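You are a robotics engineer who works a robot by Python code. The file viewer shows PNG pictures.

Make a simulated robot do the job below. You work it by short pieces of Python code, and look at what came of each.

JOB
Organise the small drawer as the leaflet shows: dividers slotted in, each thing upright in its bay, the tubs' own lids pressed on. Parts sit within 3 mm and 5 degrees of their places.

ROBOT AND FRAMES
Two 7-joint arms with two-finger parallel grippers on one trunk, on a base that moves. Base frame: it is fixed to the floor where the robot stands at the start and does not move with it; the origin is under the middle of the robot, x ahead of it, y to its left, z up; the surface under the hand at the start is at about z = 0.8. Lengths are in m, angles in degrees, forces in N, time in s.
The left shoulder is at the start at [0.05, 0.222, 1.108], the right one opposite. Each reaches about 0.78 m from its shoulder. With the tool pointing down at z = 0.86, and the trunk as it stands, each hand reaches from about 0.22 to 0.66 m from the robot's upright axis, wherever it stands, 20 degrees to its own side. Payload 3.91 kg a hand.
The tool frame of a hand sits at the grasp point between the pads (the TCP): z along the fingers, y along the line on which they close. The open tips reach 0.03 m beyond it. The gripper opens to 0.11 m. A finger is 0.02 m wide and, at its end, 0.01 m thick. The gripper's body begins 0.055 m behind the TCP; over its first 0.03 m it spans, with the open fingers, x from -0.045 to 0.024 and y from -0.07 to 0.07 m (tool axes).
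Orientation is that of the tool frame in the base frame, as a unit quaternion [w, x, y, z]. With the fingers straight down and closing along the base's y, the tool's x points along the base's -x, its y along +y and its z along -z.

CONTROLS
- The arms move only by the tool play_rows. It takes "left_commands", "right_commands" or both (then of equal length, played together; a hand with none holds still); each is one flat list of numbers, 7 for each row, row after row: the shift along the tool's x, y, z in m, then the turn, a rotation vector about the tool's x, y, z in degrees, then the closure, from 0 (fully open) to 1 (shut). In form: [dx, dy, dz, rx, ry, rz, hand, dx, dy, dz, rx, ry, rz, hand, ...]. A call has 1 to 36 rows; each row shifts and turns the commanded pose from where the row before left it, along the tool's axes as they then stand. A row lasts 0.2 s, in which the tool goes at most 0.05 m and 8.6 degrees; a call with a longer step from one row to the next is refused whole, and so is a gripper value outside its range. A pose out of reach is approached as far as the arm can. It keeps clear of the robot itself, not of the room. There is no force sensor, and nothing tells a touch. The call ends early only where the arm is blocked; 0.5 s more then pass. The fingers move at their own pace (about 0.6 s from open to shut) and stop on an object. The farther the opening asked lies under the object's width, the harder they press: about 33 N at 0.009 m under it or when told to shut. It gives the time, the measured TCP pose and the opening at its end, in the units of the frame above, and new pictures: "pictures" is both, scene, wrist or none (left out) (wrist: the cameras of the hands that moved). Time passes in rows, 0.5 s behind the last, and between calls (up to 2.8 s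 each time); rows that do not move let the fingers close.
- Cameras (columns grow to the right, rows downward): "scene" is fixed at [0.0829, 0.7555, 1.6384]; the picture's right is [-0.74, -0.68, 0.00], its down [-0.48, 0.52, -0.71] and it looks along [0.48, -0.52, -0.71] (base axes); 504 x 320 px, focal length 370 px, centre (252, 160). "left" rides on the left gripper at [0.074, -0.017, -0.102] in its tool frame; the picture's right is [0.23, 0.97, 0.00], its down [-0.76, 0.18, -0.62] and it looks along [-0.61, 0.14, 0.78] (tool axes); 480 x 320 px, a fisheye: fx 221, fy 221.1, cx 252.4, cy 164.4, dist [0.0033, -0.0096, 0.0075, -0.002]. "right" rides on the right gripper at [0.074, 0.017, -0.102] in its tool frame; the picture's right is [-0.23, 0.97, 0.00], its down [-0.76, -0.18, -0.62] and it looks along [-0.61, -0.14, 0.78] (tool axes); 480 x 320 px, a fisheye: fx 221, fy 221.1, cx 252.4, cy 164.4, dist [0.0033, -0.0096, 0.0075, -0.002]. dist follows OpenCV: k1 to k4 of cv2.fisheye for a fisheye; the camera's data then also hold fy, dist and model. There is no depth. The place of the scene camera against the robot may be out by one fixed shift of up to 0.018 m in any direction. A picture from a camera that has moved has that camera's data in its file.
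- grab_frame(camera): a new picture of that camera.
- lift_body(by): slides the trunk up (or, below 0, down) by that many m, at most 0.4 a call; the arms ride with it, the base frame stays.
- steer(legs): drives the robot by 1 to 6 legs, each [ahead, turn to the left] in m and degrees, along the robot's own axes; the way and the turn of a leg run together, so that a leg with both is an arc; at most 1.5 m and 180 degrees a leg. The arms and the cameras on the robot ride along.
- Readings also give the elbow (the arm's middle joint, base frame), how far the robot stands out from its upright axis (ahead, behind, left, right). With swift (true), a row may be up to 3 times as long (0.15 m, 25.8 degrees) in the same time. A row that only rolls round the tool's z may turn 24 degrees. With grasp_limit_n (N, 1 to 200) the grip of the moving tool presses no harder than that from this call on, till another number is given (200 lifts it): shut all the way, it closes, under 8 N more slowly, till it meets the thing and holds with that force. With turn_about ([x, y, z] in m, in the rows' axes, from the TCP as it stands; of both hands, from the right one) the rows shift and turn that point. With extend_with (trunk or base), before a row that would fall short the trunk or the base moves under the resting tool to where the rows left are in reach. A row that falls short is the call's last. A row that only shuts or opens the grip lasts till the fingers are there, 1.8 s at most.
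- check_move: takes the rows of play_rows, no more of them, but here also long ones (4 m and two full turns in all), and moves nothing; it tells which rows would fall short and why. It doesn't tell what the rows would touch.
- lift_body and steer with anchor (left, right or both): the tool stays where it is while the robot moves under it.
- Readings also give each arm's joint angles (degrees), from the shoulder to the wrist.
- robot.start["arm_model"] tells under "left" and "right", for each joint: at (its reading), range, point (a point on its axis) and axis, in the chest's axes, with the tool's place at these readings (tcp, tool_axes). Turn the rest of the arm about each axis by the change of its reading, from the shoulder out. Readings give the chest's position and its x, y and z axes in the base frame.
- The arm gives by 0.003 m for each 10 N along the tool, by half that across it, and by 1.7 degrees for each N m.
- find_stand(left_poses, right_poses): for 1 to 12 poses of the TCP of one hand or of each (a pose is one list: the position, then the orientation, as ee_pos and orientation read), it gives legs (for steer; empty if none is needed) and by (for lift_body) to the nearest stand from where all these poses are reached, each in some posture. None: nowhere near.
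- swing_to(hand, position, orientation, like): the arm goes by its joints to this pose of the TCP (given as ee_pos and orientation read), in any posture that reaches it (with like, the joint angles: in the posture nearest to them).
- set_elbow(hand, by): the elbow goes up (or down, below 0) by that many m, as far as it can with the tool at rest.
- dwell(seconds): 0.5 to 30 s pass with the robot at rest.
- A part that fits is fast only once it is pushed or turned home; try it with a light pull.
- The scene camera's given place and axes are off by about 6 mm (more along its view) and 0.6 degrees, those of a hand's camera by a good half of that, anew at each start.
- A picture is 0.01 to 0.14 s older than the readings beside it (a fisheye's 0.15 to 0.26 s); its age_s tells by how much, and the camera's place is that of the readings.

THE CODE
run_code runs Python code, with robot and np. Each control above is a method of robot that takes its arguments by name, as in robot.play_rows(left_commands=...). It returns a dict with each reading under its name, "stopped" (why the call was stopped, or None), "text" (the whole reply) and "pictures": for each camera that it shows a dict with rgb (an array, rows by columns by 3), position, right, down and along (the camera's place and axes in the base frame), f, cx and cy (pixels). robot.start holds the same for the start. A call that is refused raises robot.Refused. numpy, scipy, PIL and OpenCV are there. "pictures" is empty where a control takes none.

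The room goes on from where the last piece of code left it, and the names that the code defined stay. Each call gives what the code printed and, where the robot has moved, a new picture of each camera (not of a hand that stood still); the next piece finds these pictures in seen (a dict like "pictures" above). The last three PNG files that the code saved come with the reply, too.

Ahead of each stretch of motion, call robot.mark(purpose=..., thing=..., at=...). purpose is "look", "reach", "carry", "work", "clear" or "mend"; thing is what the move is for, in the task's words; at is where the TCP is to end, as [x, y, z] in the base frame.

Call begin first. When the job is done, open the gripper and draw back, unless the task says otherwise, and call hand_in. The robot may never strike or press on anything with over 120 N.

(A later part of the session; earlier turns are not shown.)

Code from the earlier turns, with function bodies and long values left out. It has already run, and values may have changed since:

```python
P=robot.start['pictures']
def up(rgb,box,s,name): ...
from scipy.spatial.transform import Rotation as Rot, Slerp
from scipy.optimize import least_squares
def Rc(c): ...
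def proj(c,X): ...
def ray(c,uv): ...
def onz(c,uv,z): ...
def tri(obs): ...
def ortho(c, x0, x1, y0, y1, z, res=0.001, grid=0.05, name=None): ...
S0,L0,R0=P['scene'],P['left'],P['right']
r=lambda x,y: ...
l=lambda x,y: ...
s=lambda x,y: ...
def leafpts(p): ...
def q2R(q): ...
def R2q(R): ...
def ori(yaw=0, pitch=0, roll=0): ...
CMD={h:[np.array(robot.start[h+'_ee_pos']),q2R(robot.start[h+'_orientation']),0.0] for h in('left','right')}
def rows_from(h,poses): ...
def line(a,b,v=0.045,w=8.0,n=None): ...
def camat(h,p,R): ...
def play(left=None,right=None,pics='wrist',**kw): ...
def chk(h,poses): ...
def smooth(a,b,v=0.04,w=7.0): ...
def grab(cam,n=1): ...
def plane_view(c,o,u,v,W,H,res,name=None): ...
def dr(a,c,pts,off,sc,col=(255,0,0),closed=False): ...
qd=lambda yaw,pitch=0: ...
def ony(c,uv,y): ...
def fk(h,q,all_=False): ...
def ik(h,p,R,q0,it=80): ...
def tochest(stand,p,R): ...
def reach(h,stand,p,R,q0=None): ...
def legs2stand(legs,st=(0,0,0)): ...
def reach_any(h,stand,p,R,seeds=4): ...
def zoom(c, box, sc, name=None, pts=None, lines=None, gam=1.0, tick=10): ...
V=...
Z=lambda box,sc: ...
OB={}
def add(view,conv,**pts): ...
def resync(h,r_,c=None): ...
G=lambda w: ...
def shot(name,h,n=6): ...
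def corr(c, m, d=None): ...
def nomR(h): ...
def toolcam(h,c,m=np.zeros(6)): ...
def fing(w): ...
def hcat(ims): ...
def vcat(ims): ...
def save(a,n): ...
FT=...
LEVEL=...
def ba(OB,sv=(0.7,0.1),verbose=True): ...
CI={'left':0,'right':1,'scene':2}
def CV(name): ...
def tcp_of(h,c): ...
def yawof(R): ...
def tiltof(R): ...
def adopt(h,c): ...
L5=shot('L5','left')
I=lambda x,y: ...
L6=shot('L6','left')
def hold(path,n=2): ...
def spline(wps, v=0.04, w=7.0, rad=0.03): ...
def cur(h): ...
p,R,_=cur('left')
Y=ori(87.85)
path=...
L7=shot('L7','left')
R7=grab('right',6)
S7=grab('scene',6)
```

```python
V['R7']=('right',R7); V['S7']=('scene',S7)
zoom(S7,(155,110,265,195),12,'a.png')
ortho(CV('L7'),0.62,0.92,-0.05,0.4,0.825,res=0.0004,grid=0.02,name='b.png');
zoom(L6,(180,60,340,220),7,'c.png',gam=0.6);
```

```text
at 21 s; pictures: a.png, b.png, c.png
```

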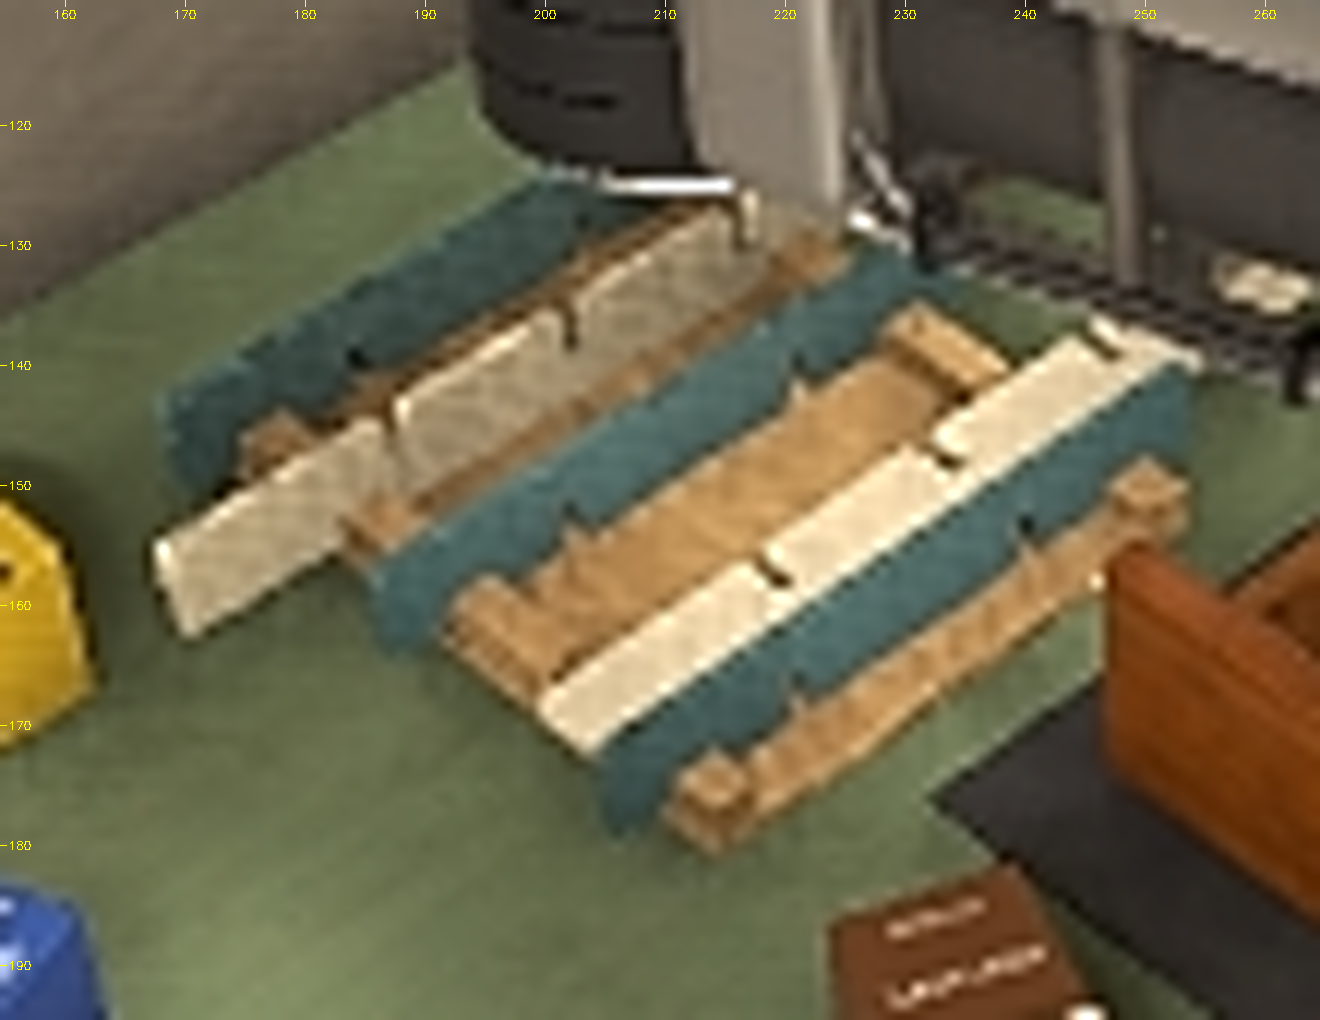

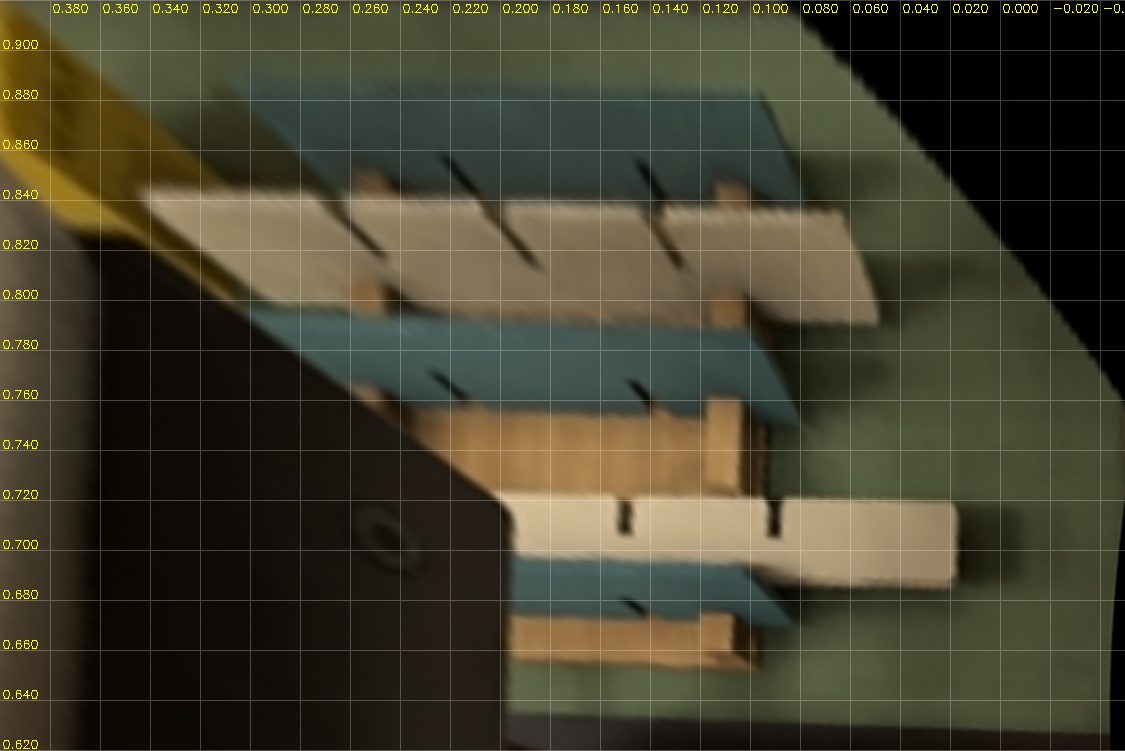

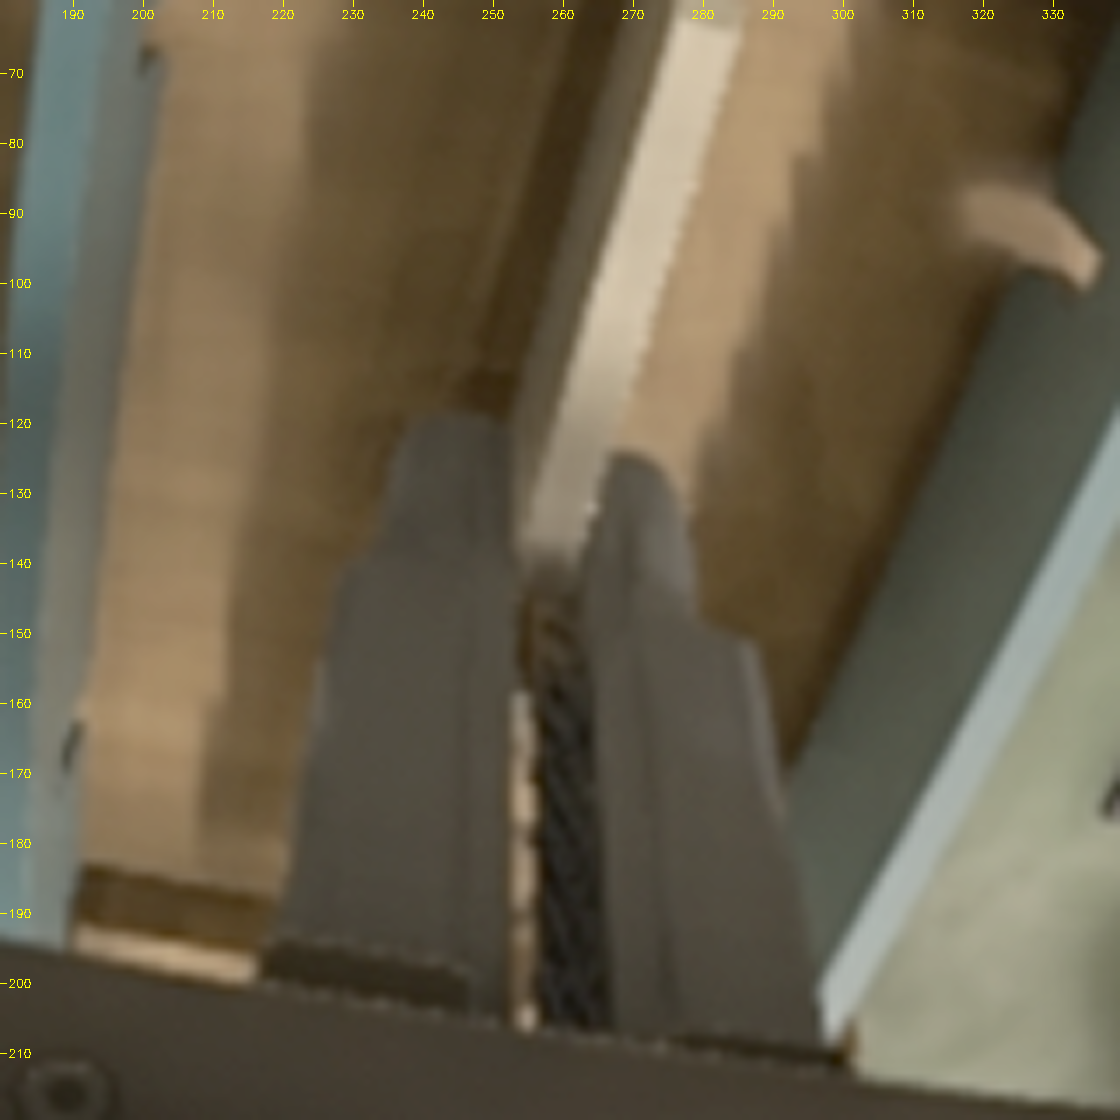

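```python
zoom(L7,(160,0,300,205),6,'a.png',gam=0.6); zoom(L7,(300,0,445,225),6,'b.png',gam=0.6); zoom(R0,(250,25,435,175),8,'c.png',gam=0.7);
```

```text
at 21 s; pictures: a.png, b.png, c.png
```

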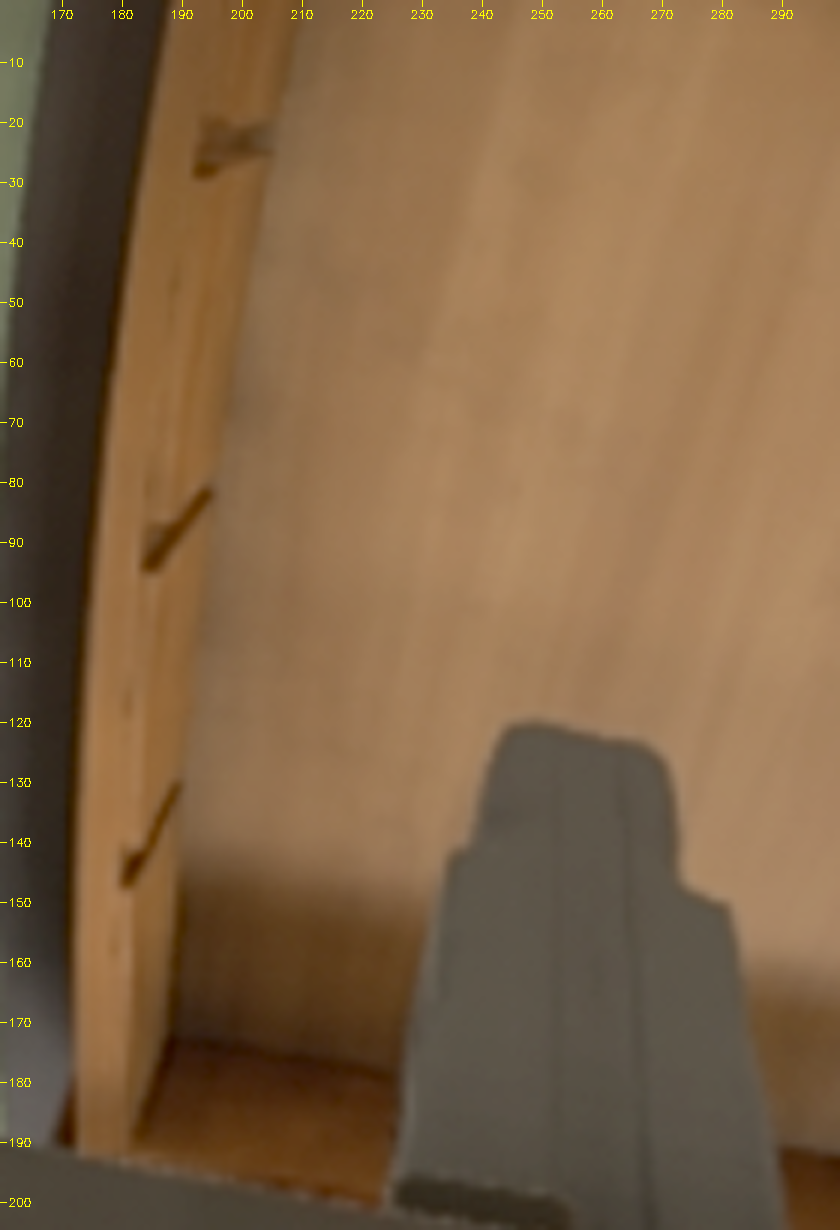

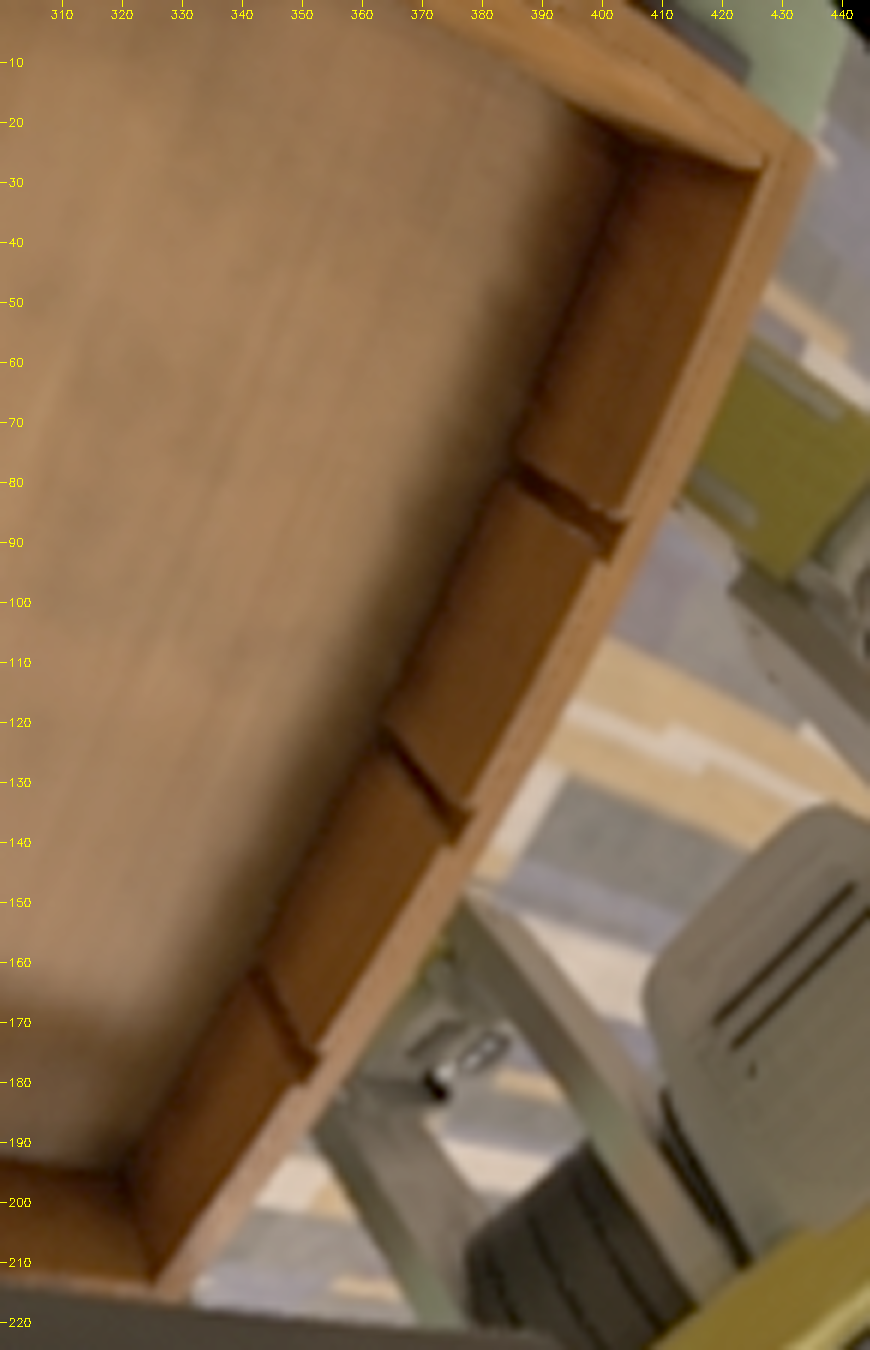

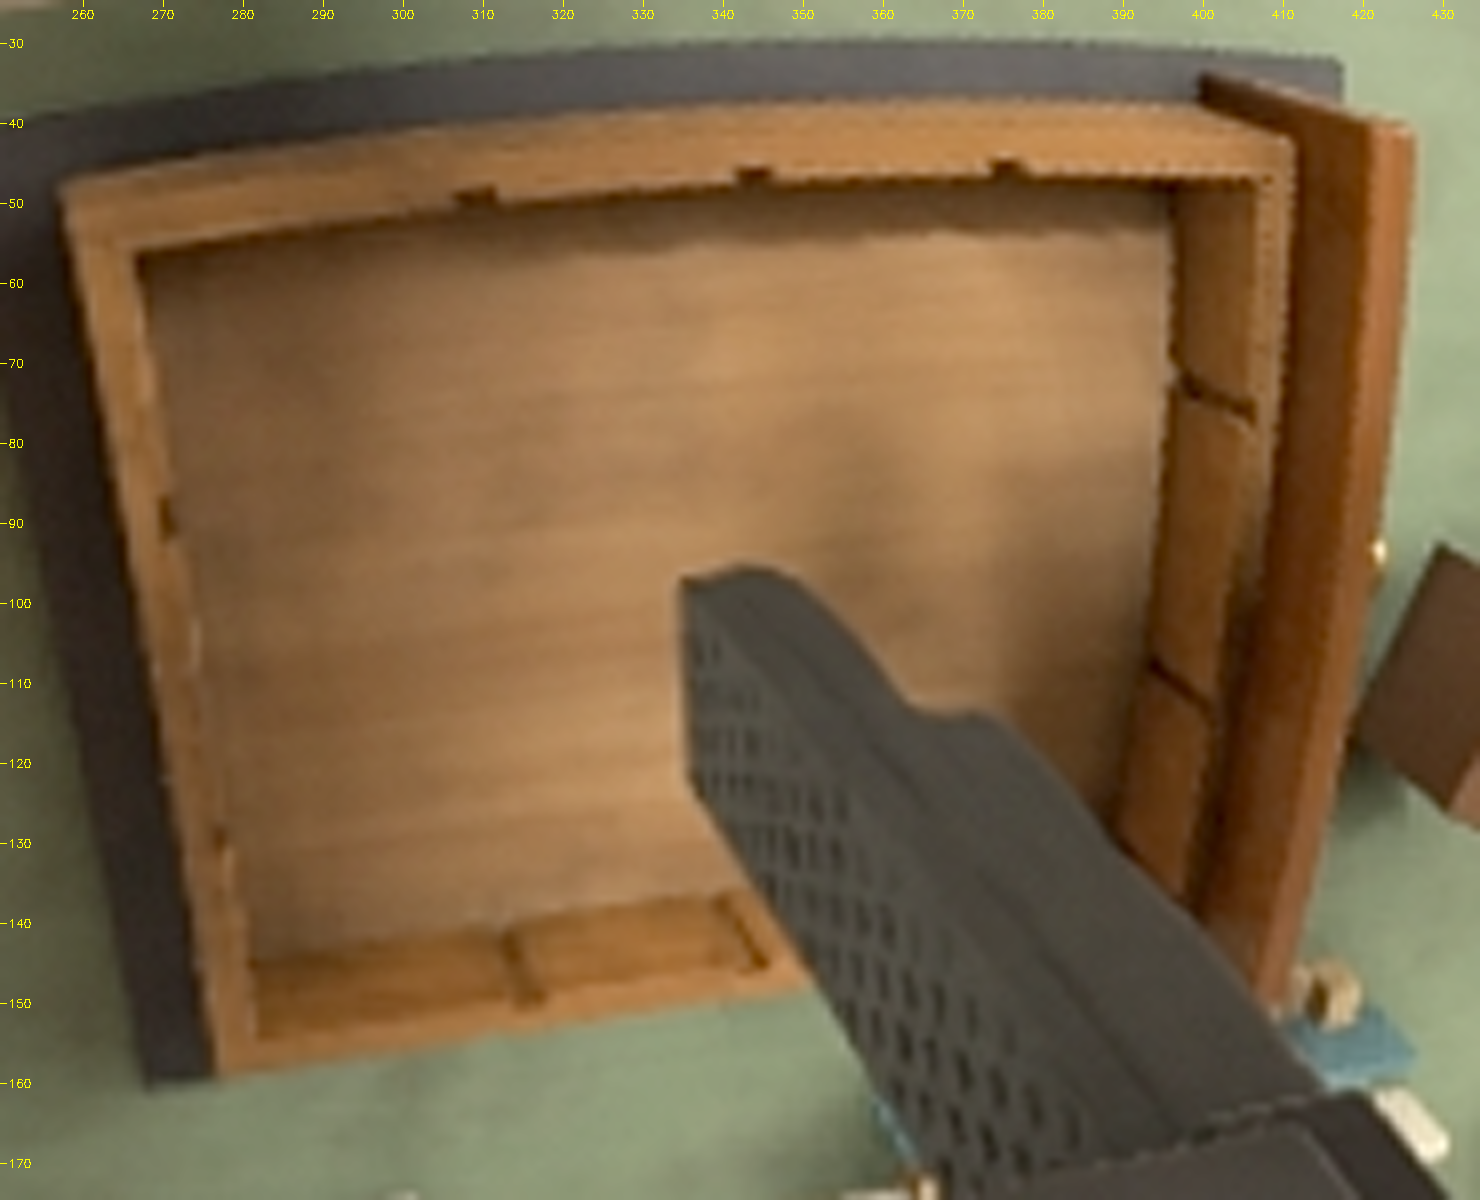

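```python
DN=['cx','cy','yaw','a','b','t','zt','zf','s','c','gd']
DP=np.array([0.492,0.04,-2.1,0.098,0.132,0.011,0.843,0.806,0.061,0.037,0.004]); DS=np.array([1e-3,1e-3,0.1]+[1e-3]*8)
def dw(uvz,dp=None):
    dp=DP if dp is None else dp; q=np.atleast_2d(np.array(uvz,float)); a=np.radians(dp[2])
    o=np.c_[dp[0]+np.cos(a)*q[:,0]-np.sin(a)*q[:,1],dp[1]+np.sin(a)*q[:,0]+np.cos(a)*q[:,1],q[:,2]]
    return o if np.ndim(uvz)>1 else o[0]
def wd(X,dp=None):
    dp=DP if dp is None else dp; q=np.atleast_2d(np.array(X,float))-[dp[0],dp[1],0]; a=np.radians(dp[2])
    o=np.c_[np.cos(a)*q[:,0]+np.sin(a)*q[:,1],-np.sin(a)*q[:,0]+np.cos(a)*q[:,1],q[:,2]]
    return o if np.ndim(X)>1 else o[0]
def dpts(dp):
    cx,cy,yaw,a,b,t,zt,zf,s_,c,gd=dp; o={}
    for nu,su in(('F',1),('N',-1)):
        for nv,sv in(('L',1),('R',-1)):
            o['@fl'+nu+nv]=[su*a,sv*b,zf]; o['@in'+nu+nv]=[su*a,sv*b,zt]; o['@out'+nu+nv]=[su*(a+t),sv*(b+t),zt]
            o['@gf'+nv+nu]=[su*c,sv*b,zf]; o['@gb'+nv+nu]=[su*c,sv*(b+gd),zt]
        for i in range(3):
            o['@gf%s%d'%(nu,i)]=[su*a,(i-1)*s_,zf]; o['@gb%s%d'%(nu,i)]=[su*(a+gd),(i-1)*s_,zt]
    W=dw(list(o.values()),dp); return dict(zip(o,W))
def addd(view,conv,**pts): add(view,conv,**{'@'+k:v for k,v in pts.items()})
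addd('L7',Z((160,0),6),gbF0=(197,149),gfF0=(272,138),gbF1=(144,548),gfF1=(212,491),gbF2=(122,869),gfF2=(180,785),flFL=(172,1038))
addd('L7',Z((300,0),6),inNR=(762,168),outNR=(817,147),gfN0=(517,470),gfN1=(385,733),gfN2=(255,972),gbN0=(620,541),gbN1=(464,830),gbN2=(315,1069),flNL=(122,1170))
add('L7',Z((300,0),6),matNR=(750,60))
addd('R0',Z((250,25),8),inNR=(135,256),gbN0=(476,188),gbN1=(755,168),gbN2=(1005,160),gbRN=(160,518),gfLN=(1176,383),gfLF=(1151,658),gbLN=(1260,412),gfF0=(510,930),gfF1=(722,897),gbF0=(530,1005),gbF1=(761,970),outFR=(218,1078))
add('R0',Z((250,25),8),matFR=(145,1090),matNL=(1342,60))
addd('R3',Z((290,0),6),outFR=(287,816),gfF1=(667,680),gfF2=(802,664),gbF1=(722,736),gbF2=(861,719),gfLN=(997,273),gfLF=(968,502),gbLN=(1072,299),gbN0=(574,6),gbN1=(771,32),flFL=(937,652))
addd('L3',Z((110,0),5),outFR=(212,541),flFR=(250,487),flFL=(850,423),gbF2=(684,467),gbF1=(527,482),gbF0=(386,500))
OB.pop('dFR',None)
LAG={'L4':3,'L5':6,'R2':4,'R1':4}
def ba(OB,sv=(1.0,0.12),verbose=True):
    global DP
    names=[k for k in OB if len(OB[k])>1 and k[0]!='@']; dn=[k for k in OB if k[0]=='@']; views=sorted({v for k in names+dn for v in OB[k]}); hv=[v for v in views if V[v][0]!='scene']
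    X0=np.array([tri([(V[v][1],uv) for v,uv in OB[k].items()])[0] for k in names]); ci=CI; DP0=DP.copy(); n0=23+len(DP)
    def un(x): return x[:18].reshape(3,6),dict(zip(hv,x[n0:n0+6*len(hv)].reshape(-1,6))),x[n0+6*len(hv):].reshape(-1,3)/1000+X0,DP0+x[23:n0]*DS
    vk={v:[k for k in names+dn if v in OB[k]] for v in views}; vo={v:np.array([OB[k][v] for k in vk[v]]) for v in views}
    def f(x,rep=False):
        M,D,X,dp=un(x); out=[]; F=x[18:23]; A=dict(zip(names,X)); A.update(dpts(dp))
        for v in views:
            c=corr(V[v][1],M[ci[V[v][0]]],D.get(v)); e=proj(c,[A[k] for k in vk[v]])-vo[v]; out.append(e.ravel()/0.4)
            if rep: print(v,'rms %.2f'%np.sqrt((e**2).mean()),D.get(v,np.zeros(1)).round(2),[(k,q.round(1).tolist()) for k,q in zip(vk[v],e) if np.abs(q).max()>0.9])
        tc={h:toolcam(h,P[h],M[ci[h]]) for h in('left','right')}
        for h,k,sx,sy,uv in FT:
            p=np.array([sx*(10+F[0]),sy*((55,30)[k]+F[1+2*k]),30+F[2+2*k]])/1000; e=proj(tc[h],p)[0]-uv; out.append(e/0.7)
        out.append(F/[1,1.5,1.5,5,3])
        for g in LEVEL:
            z=np.array([A[k][2] for k in g if k in A]); out.append((z-z.mean())/0.0003)
        out+=[(M[:2]/[2,2,2,.3,.3,.3]).ravel(),M[2]/[10,10,10,.6,.6,.6]]+[D[v]/([sv[0]]*3+[sv[1]]*3)/LAG.get(v,1) for v in hv]
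        return np.concatenate(out)
    r_=least_squares(f,np.zeros(n0+6*len(hv)+3*len(names)),loss='soft_l1',f_scale=2)
    M,D,X,DP=un(r_.x); cov=np.linalg.inv(r_.jac.T@r_.jac); sd=np.sqrt(np.diag(cov))
    if verbose: f(r_.x,True); print('cost',r_.cost,'F',r_.x[18:23]);print(M.round(2)); print(sd[:18].reshape(3,6).round(2)); print(dict(zip(DN,DP.round(4).tolist())),sd[23:n0].round(2))
    return M,D,dict(zip(names,X))
M,D,XP=ba(OB)
for k,v in XP.items(): print(k,v,wd(v))
```

```text
L0 rms 0.35 [ 0.89  0.22 -0.86  0.03  0.08  0.01] []
L3 rms 0.35 [-0.25 -0.32  0.42  0.06  0.01 -0.07] [('@flFL', [1.0, -0.2])]
L4 rms 0.26 [-1.38  0.91 -2.44  0.11  0.15 -0.24] []
L5 rms 0.18 [-2.06  6.24 -6.23  0.    0.43  0.14] []
L7 rms 0.56 [ 0.47 -0.89 -0.17 -0.18 -0.09  0.05] [('@flFL', [-1.1, 1.3]), ('@flNL', [0.5, 2.0])]
R0 rms 0.35 [ 0.74  0.15  0.38 -0.02  0.04 -0.05] [('@gfLN', [0.2, -1.0])]
R2 rms 0.05 [ 0.41  1.14  2.02 -0.11 -0.28  0.21] []
R3 rms 0.37 [-0.19  0.02  0.06  0.03  0.04  0.09] [('@gbF1', [-1.0, 0.3]), ('@outFR', [1.0, 0.0])]
S1 rms 0.19 [0.] []
S3 rms 0.31 [0.] []
cost 97.20241940686526 F [-0.7776  1.9345  0.2109  4.3674 -0.2078]
[[-0.87 -2.14 -4.38 -0.44 -0.19 -0.22]
 [-1.22  3.22  4.07 -0.05  0.23  0.34]
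 [ 7.43  0.15  6.11  0.16 -0.2   0.17]]
[[0.49 0.84 1.52 0.15 0.14 0.13]
 [0.51 0.86 1.59 0.16 0.15 0.13]
 [4.49 4.65 4.12 0.23 0.22 0.17]]
{'cx': 0.4937, 'cy': 0.0414, 'yaw': -2.1971, 'a': 0.0984, 'b': 0.1314, 't': 0.0111, 'zt': 0.8477, 'zf': 0.8165, 's': 0.061, 'c': 0.0404, 'gd': 0.004} [0.77 0.74 1.5  0.42 0.54 0.43 1.81 1.94 0.27 0.38 0.27]
matFL [0.646  0.2301 0.8026] [0.1449 0.1944 0.8026]
matFR [ 0.6295 -0.1297  0.8028] [ 0.1423 -0.1657  0.8028]
c1R [0.7289 0.0595 0.8381] [0.2344 0.0271 0.8381]
c1L [0.7391 0.3289 0.838 ] [0.2341 0.2968 0.838 ]
c1n0 [0.7322 0.1324 0.8381] [0.2348 0.1001 0.8381]
c1n1 [0.7344 0.1938 0.8381] [0.2347 0.1616 0.8381]
c1n2 [0.737  0.2549 0.8381] [0.235  0.2227 0.8381]
c2R [0.8197 0.0553 0.8381] [0.3252 0.0264 0.8381]
c2n0 [0.8227 0.1287 0.8381] [0.3254 0.0999 0.8381]
c2n1 [0.8252 0.1896 0.8381] [0.3256 0.1609 0.8381]
c2n2 [0.8275 0.2509 0.8381] [0.3255 0.2222 0.8381]
leafBL [ 0.694  -0.0539  0.8027] [ 0.2038 -0.0875  0.8027]
br2 [0.5994 0.306  0.8547] [0.0954 0.2685 0.8547]
br3 [0.5806 0.2643 0.8549] [0.0783 0.2261 0.8549]
knob [0.4998 0.2175 0.8463] [-0.0007  0.1762  0.8463]
pFo [0.618  0.1923 0.8767] [0.1184 0.1556 0.8767]
t1R [0.6854 0.0933 0.8381] [0.1896 0.0593 0.8381]
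t1L [0.6915 0.2964 0.838 ] [0.1878 0.2625 0.838 ]
matNL [0.3775 0.2404 0.8027] [-0.1237  0.1944  0.8027]
matNR [ 0.3632 -0.1171  0.8027] [-0.1243 -0.1634  0.8027]
pNo [0.3801 0.2014 0.8767] [-0.1197  0.1556  0.8767]
at 21 s; pictures: none, as the robot has not moved
```

```python
adopt('left',CV('L7'))
YD=DP[2]; Y=ori(90+YD); ev=dw([0,1,0])-dw([0,0,0]); eu=dw([1,0,0])-dw([0,0,0]); ez=np.array([0,0,1.])
def setg(path,g,start=0): return [(p,R,g if i>=start else path[0][2]) for i,(p,R,_) in enumerate(path)]
c2=XP['c2n1']+0.017*ev; c2[2]=0
path=setg(spline([cur('left'),(c2+[-0.03,-0.01,0.92],Y,1),(c2+[0,0,0.885],Y,1)]),G(0.02))
print(chk('left',path+[(c2+[0,0,0.843],Y,G(0.02))]))
robot.mark(purpose='reach',thing='long divider',at=list(c2+[0,0,0.843]))
res=play(left=hold(path),pics=None)
L8=shot('L8','left')
zoom(CV('L8'),(120,0,420,220),5,'a.png',gam=0.7,pts=proj(CV('L8'),[XP[k] for k in('c2n0','c2n1','c2n2','t1R','t1L')]));
```

```text
adopt: shift [ 0.7 -0.9 -0.2] rot [0.56 0.23 0.08]
every row is in reach
left t 23.0 pos [0.8269, 0.2036, 0.8859] err mm [ 1.  -3.   0.9] rot err [-0.16  0.    0.17] w 0.0198 j [78.1, 41.2, -89.7, 59.3, -93.8, 78.8, -53.4]
L8 cam-derived minus cmd (mm) [ 0.9 -2.   0. ] rot [-32.3  -25.69  73.6 ]
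at 23 s; pictures: scene, left, a.png
```

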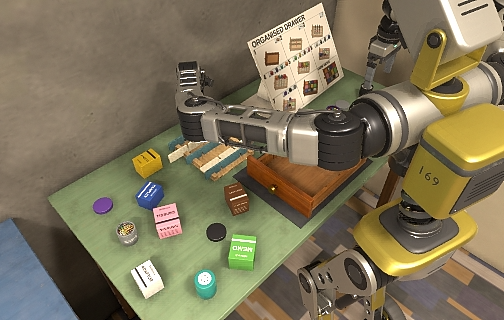

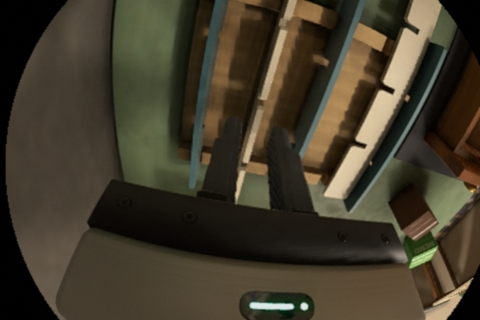

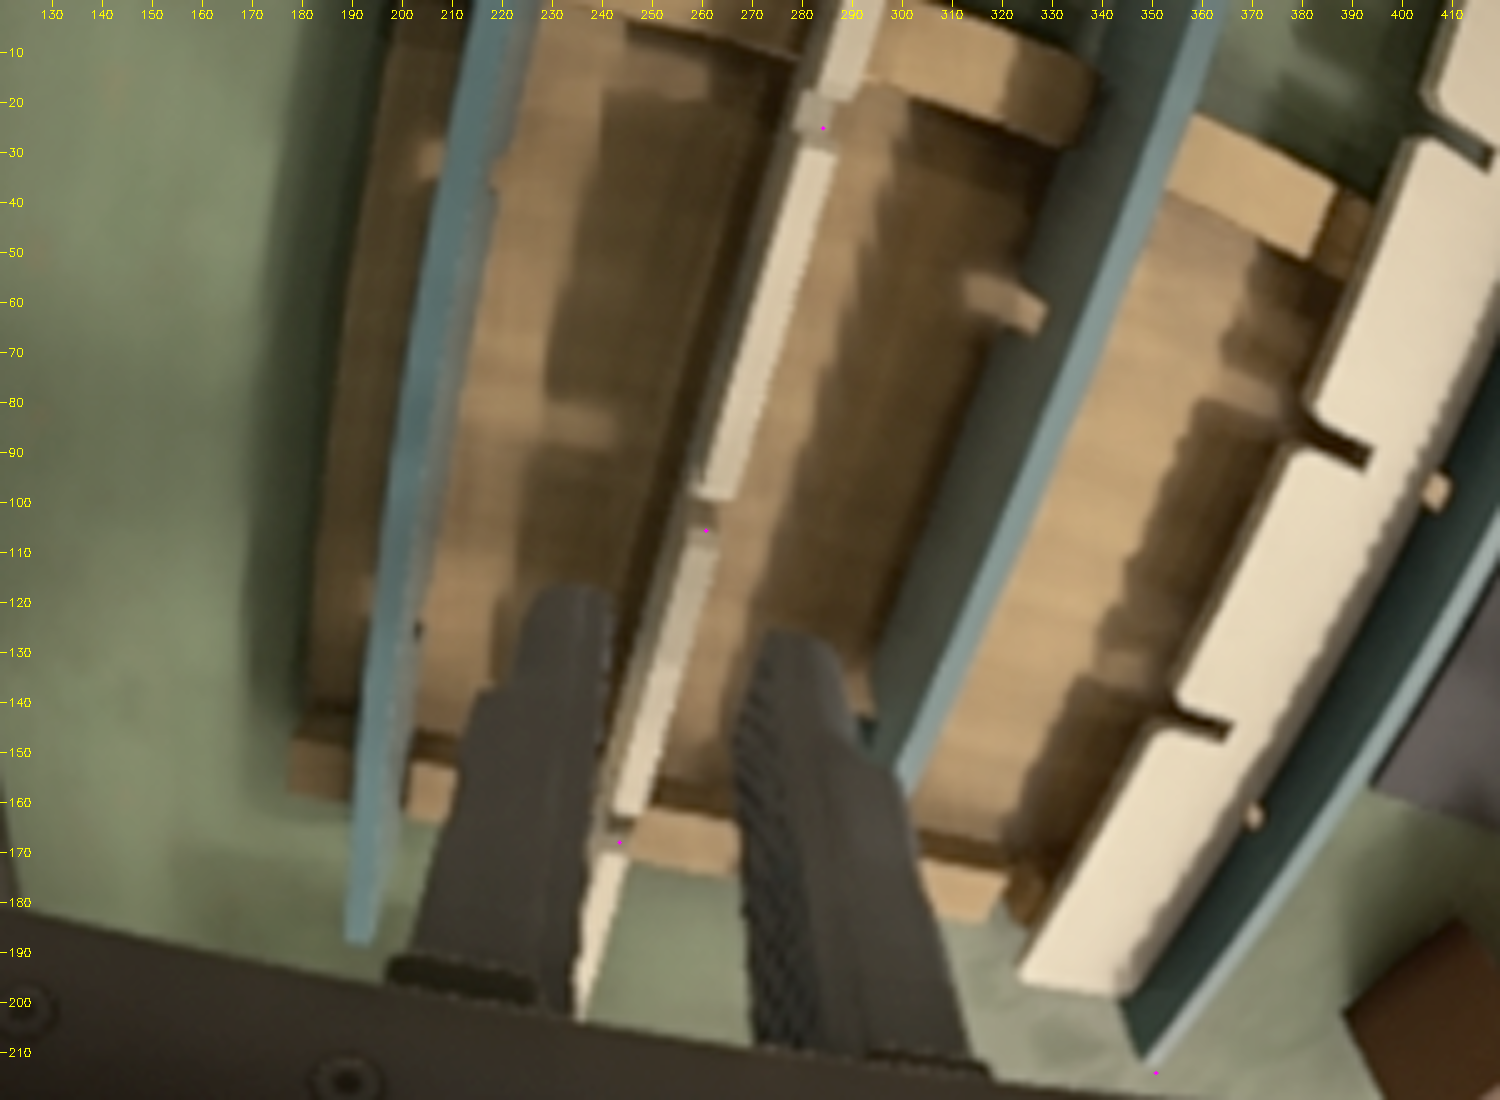

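```python
z5=Z((120,0),5)
add('L8',z5,c2n0=(826,124),c2n1=(706,522),c2n2=(617,835),t1L=(1150,1061),matFL=(1369,783))
M,D,XP=ba(OB,verbose=False); print(M.round(2),D['L8'].round(2),DP)
adopt('left',CV('L8'))
c2=XP['c2n1']+0.017*ev; print(c2); zt=c2[2]; c2[2]=0
path=[(c2+[0,0,zt+0.03],Y,G(0.02)),(c2+[0,0,zt+0.013],Y,G(0.02)),(c2+[0,0,zt+0.005],Y,G(0.02))]
res=play(left=path,pics=None)
robot.mark(purpose='reach',thing='long divider',at=list(c2+[0,0,zt+0.005]))
p,R,_=cur('left')
res=play(left=[(p,R,1.0)],pics=None,grasp_limit_n=15)
res=play(left=[(p,R,1.0)],pics=None)
L9=shot('L9','left')
zoom(CV('L9'),(180,0,340,220),5,'a.png',gam=0.7);
```

```text
[[-1.12 -2.35 -4.52 -0.53 -0.12 -0.17]
 [-1.17  3.24  4.05 -0.04  0.21  0.35]
 [ 6.45  0.95  6.03  0.19 -0.16  0.23]] [-0.33  0.97 -0.85 -0.11  0.09  0.06] [ 0.4938  0.0414 -2.2161  0.0984  0.1315  0.0111  0.8473  0.8161  0.061   0.0404  0.004 ]
adopt: shift [ 1.1 -1.8  1.2] rot [-0.03 -0.    0.07]
[0.8259 0.2065 0.8378]
left t 24.1 pos [0.8254, 0.2046, 0.8432] err mm [-0.5 -1.9  0.4] rot err [-0.   -0.16 -0.23] w 0.0198 j [73.7, 39.1, -90.2, 55.2, -94.4, 74.1, -55.6]
left t 25.2 pos [0.8254, 0.2046, 0.8434] err mm [-0.5 -1.9  0.6] rot err [-0.   -0.16 -0.23] w 0.0046 j [73.8, 39.1, -90.2, 55.3, -94.5, 74.1, -55.5]
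left t 25.5 pos [0.8254, 0.2046, 0.8434] err mm [-0.5 -1.9  0.6] rot err [-0.   -0.16 -0.23] w 0.0046 j [73.8, 39.1, -90.2, 55.3, -94.5, 74.1, -55.5]
L9 cam-derived minus cmd (mm) [-1.7 -1.2 -0.4] rot [-32.22 -25.76  74.09]
at 26 s; pictures: scene, left, a.png
```

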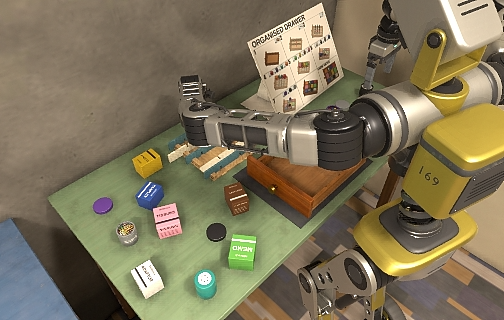

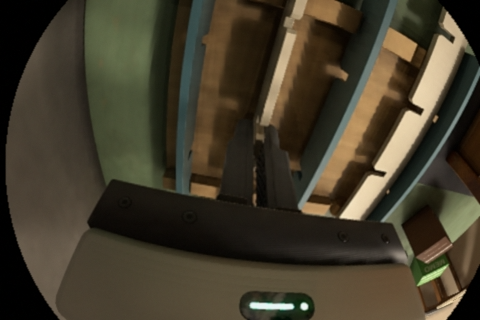

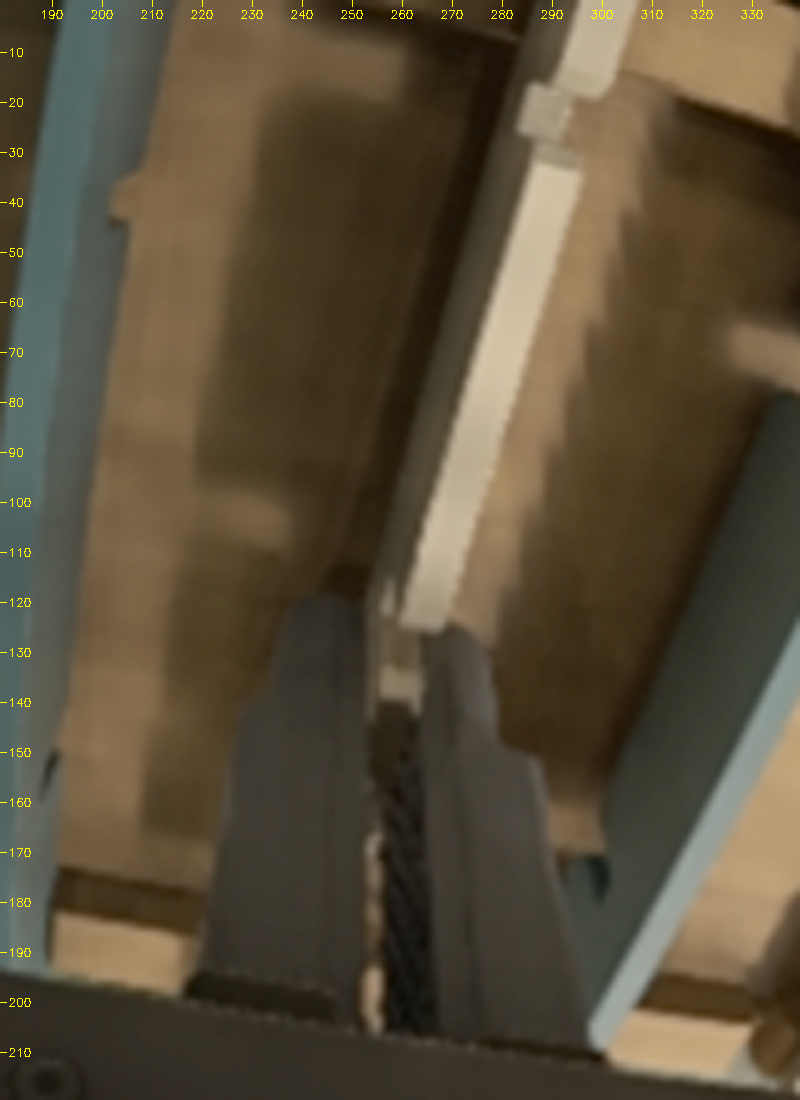

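```python
p,R,_=cur('left')
robot.mark(purpose='carry',thing='long divider',at=[0.535,0.057,0.852])
res=play(left=hold([(p+[0,0,0.004],R,1.0),(p+[0,0,0.008],R,1.0)],3),pics=None)
L10=shot('L10','left')
save(hcat([zoom(L9,(200,0,340,220),5,gam=0.7),zoom(L10,(200,0,340,220),5,gam=0.7)]),'a.png')
```

```text
left t 26.6 pos [0.8271, 0.2058, 0.8493] err mm [ 1.2 -0.7 -1.5] rot err [-0.   -0.16 -0.23] w 0.0046 j [74.5, 39.7, -90.1, 56.2, -94.4, 74.9, -55.2]
L10 cam-derived minus cmd (mm) [-0.3 -0.2 -0.8] rot [-32.31 -25.85  73.95]
at 27 s; pictures: scene, left, a.png
```

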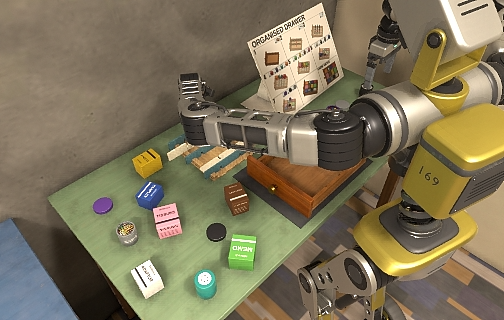

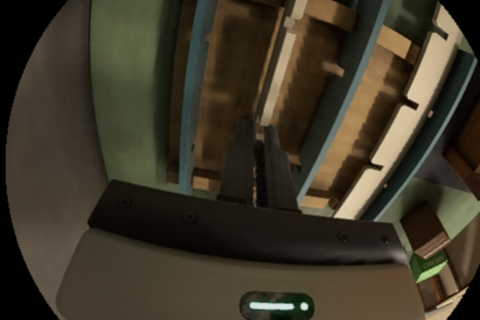

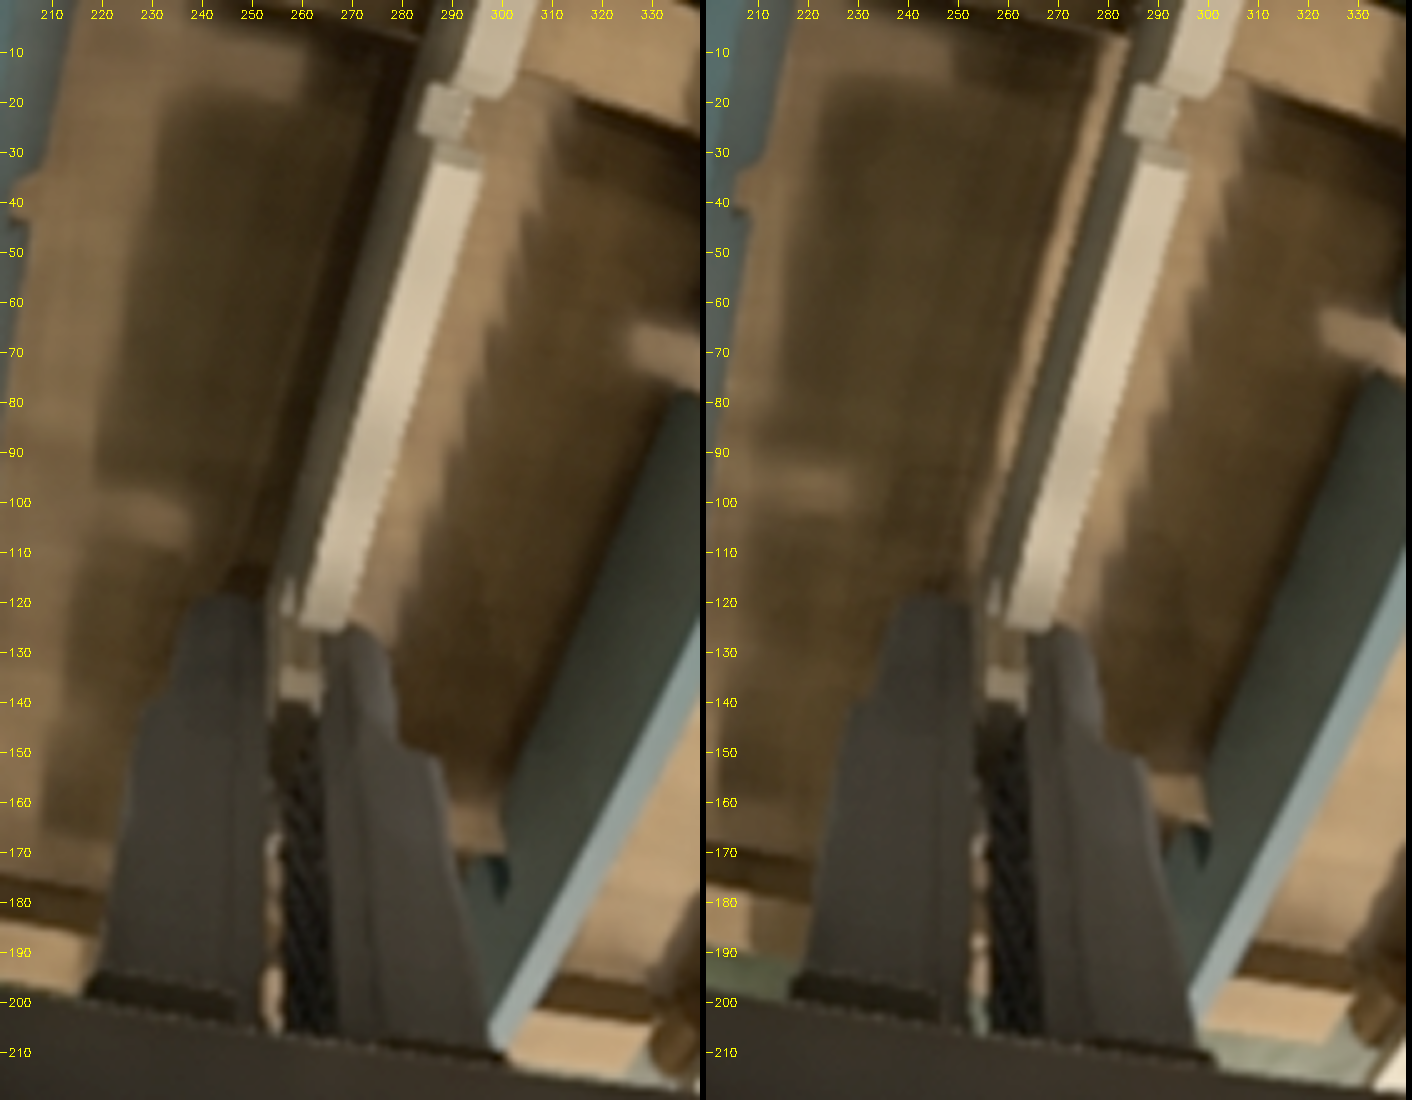

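```python
p,R,_=cur('left')
tg=dw([DP[9],0.017,0.895])
path=spline([cur('left'),(p+[0,0,0.05],R,1),(p+[-0.04,-0.02,0.075],R,1),(np.r_[dw([0.11,0.03,0])[:2],0.926],Y,1),(tg+[0,0,0.02],Y,1),(tg,Y,1)],v=0.03)
print(len(path),chk('left',path))
res=play(left=path[:4],pics=None)
if res['left_width']>0.003:
    res=play(left=hold(path[4:]),pics=None)
L11=shot('L11','left'); R11=grab('right',6); V['R11']=('right',R11)
def dlines(dp=None):
    cx,cy,yaw,a,b,t,zt,zf,s_,c,gd=DP if dp is None else dp; L=[]
    for (aa,bb,z) in[(a,b,zt),(a+t,b+t,zt),(a,b,zf)]: L.append(dw([[aa,bb,z],[aa,-bb,z],[-aa,-bb,z],[-aa,bb,z],[aa,bb,z]],dp))
    for su in(1,-1):
        for v in(-s_,0,s_): L.append(dw([[su*a,v,zf],[su*a,v,zt],[su*(a+gd),v,zt]],dp))
        for sv in(1,-1): L.append(dw([[su*c,sv*b,zf],[su*c,sv*b,zt],[su*c,sv*(b+gd),zt]],dp))
    return L
zoom(CV('L11'),(120,0,480,230),4,'a.png',gam=0.7,lines=dlines()); zoom(CV('R11'),(290,0,480,200),6,'b.png',gam=0.8);
```

```text
15 every row is in reach
left t 27.9 pos [0.7841, 0.1861, 0.9264] err mm [-0.2  0.6  0.6] rot err [-0.   -0.16 -0.23] w 0.0046 j [84.2, 47.2, -92.5, 77.3, -92.4, 82.4, -42.0]
left t 30.5 pos [0.533, 0.0575, 0.8943] err mm [-1.9  0.7 -0.7] rot err [-0.48  0.17 -0.07] w 0.0046 j [78.4, 35.5, -97.2, 121.1, -105.4, 82.6, 14.8]
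L11 cam-derived minus cmd (mm) [-1.4  1.1 -1.8] rot [-32.23 -25.44  74.11]
at 31 s; pictures: scene, left, a.png, b.png
```

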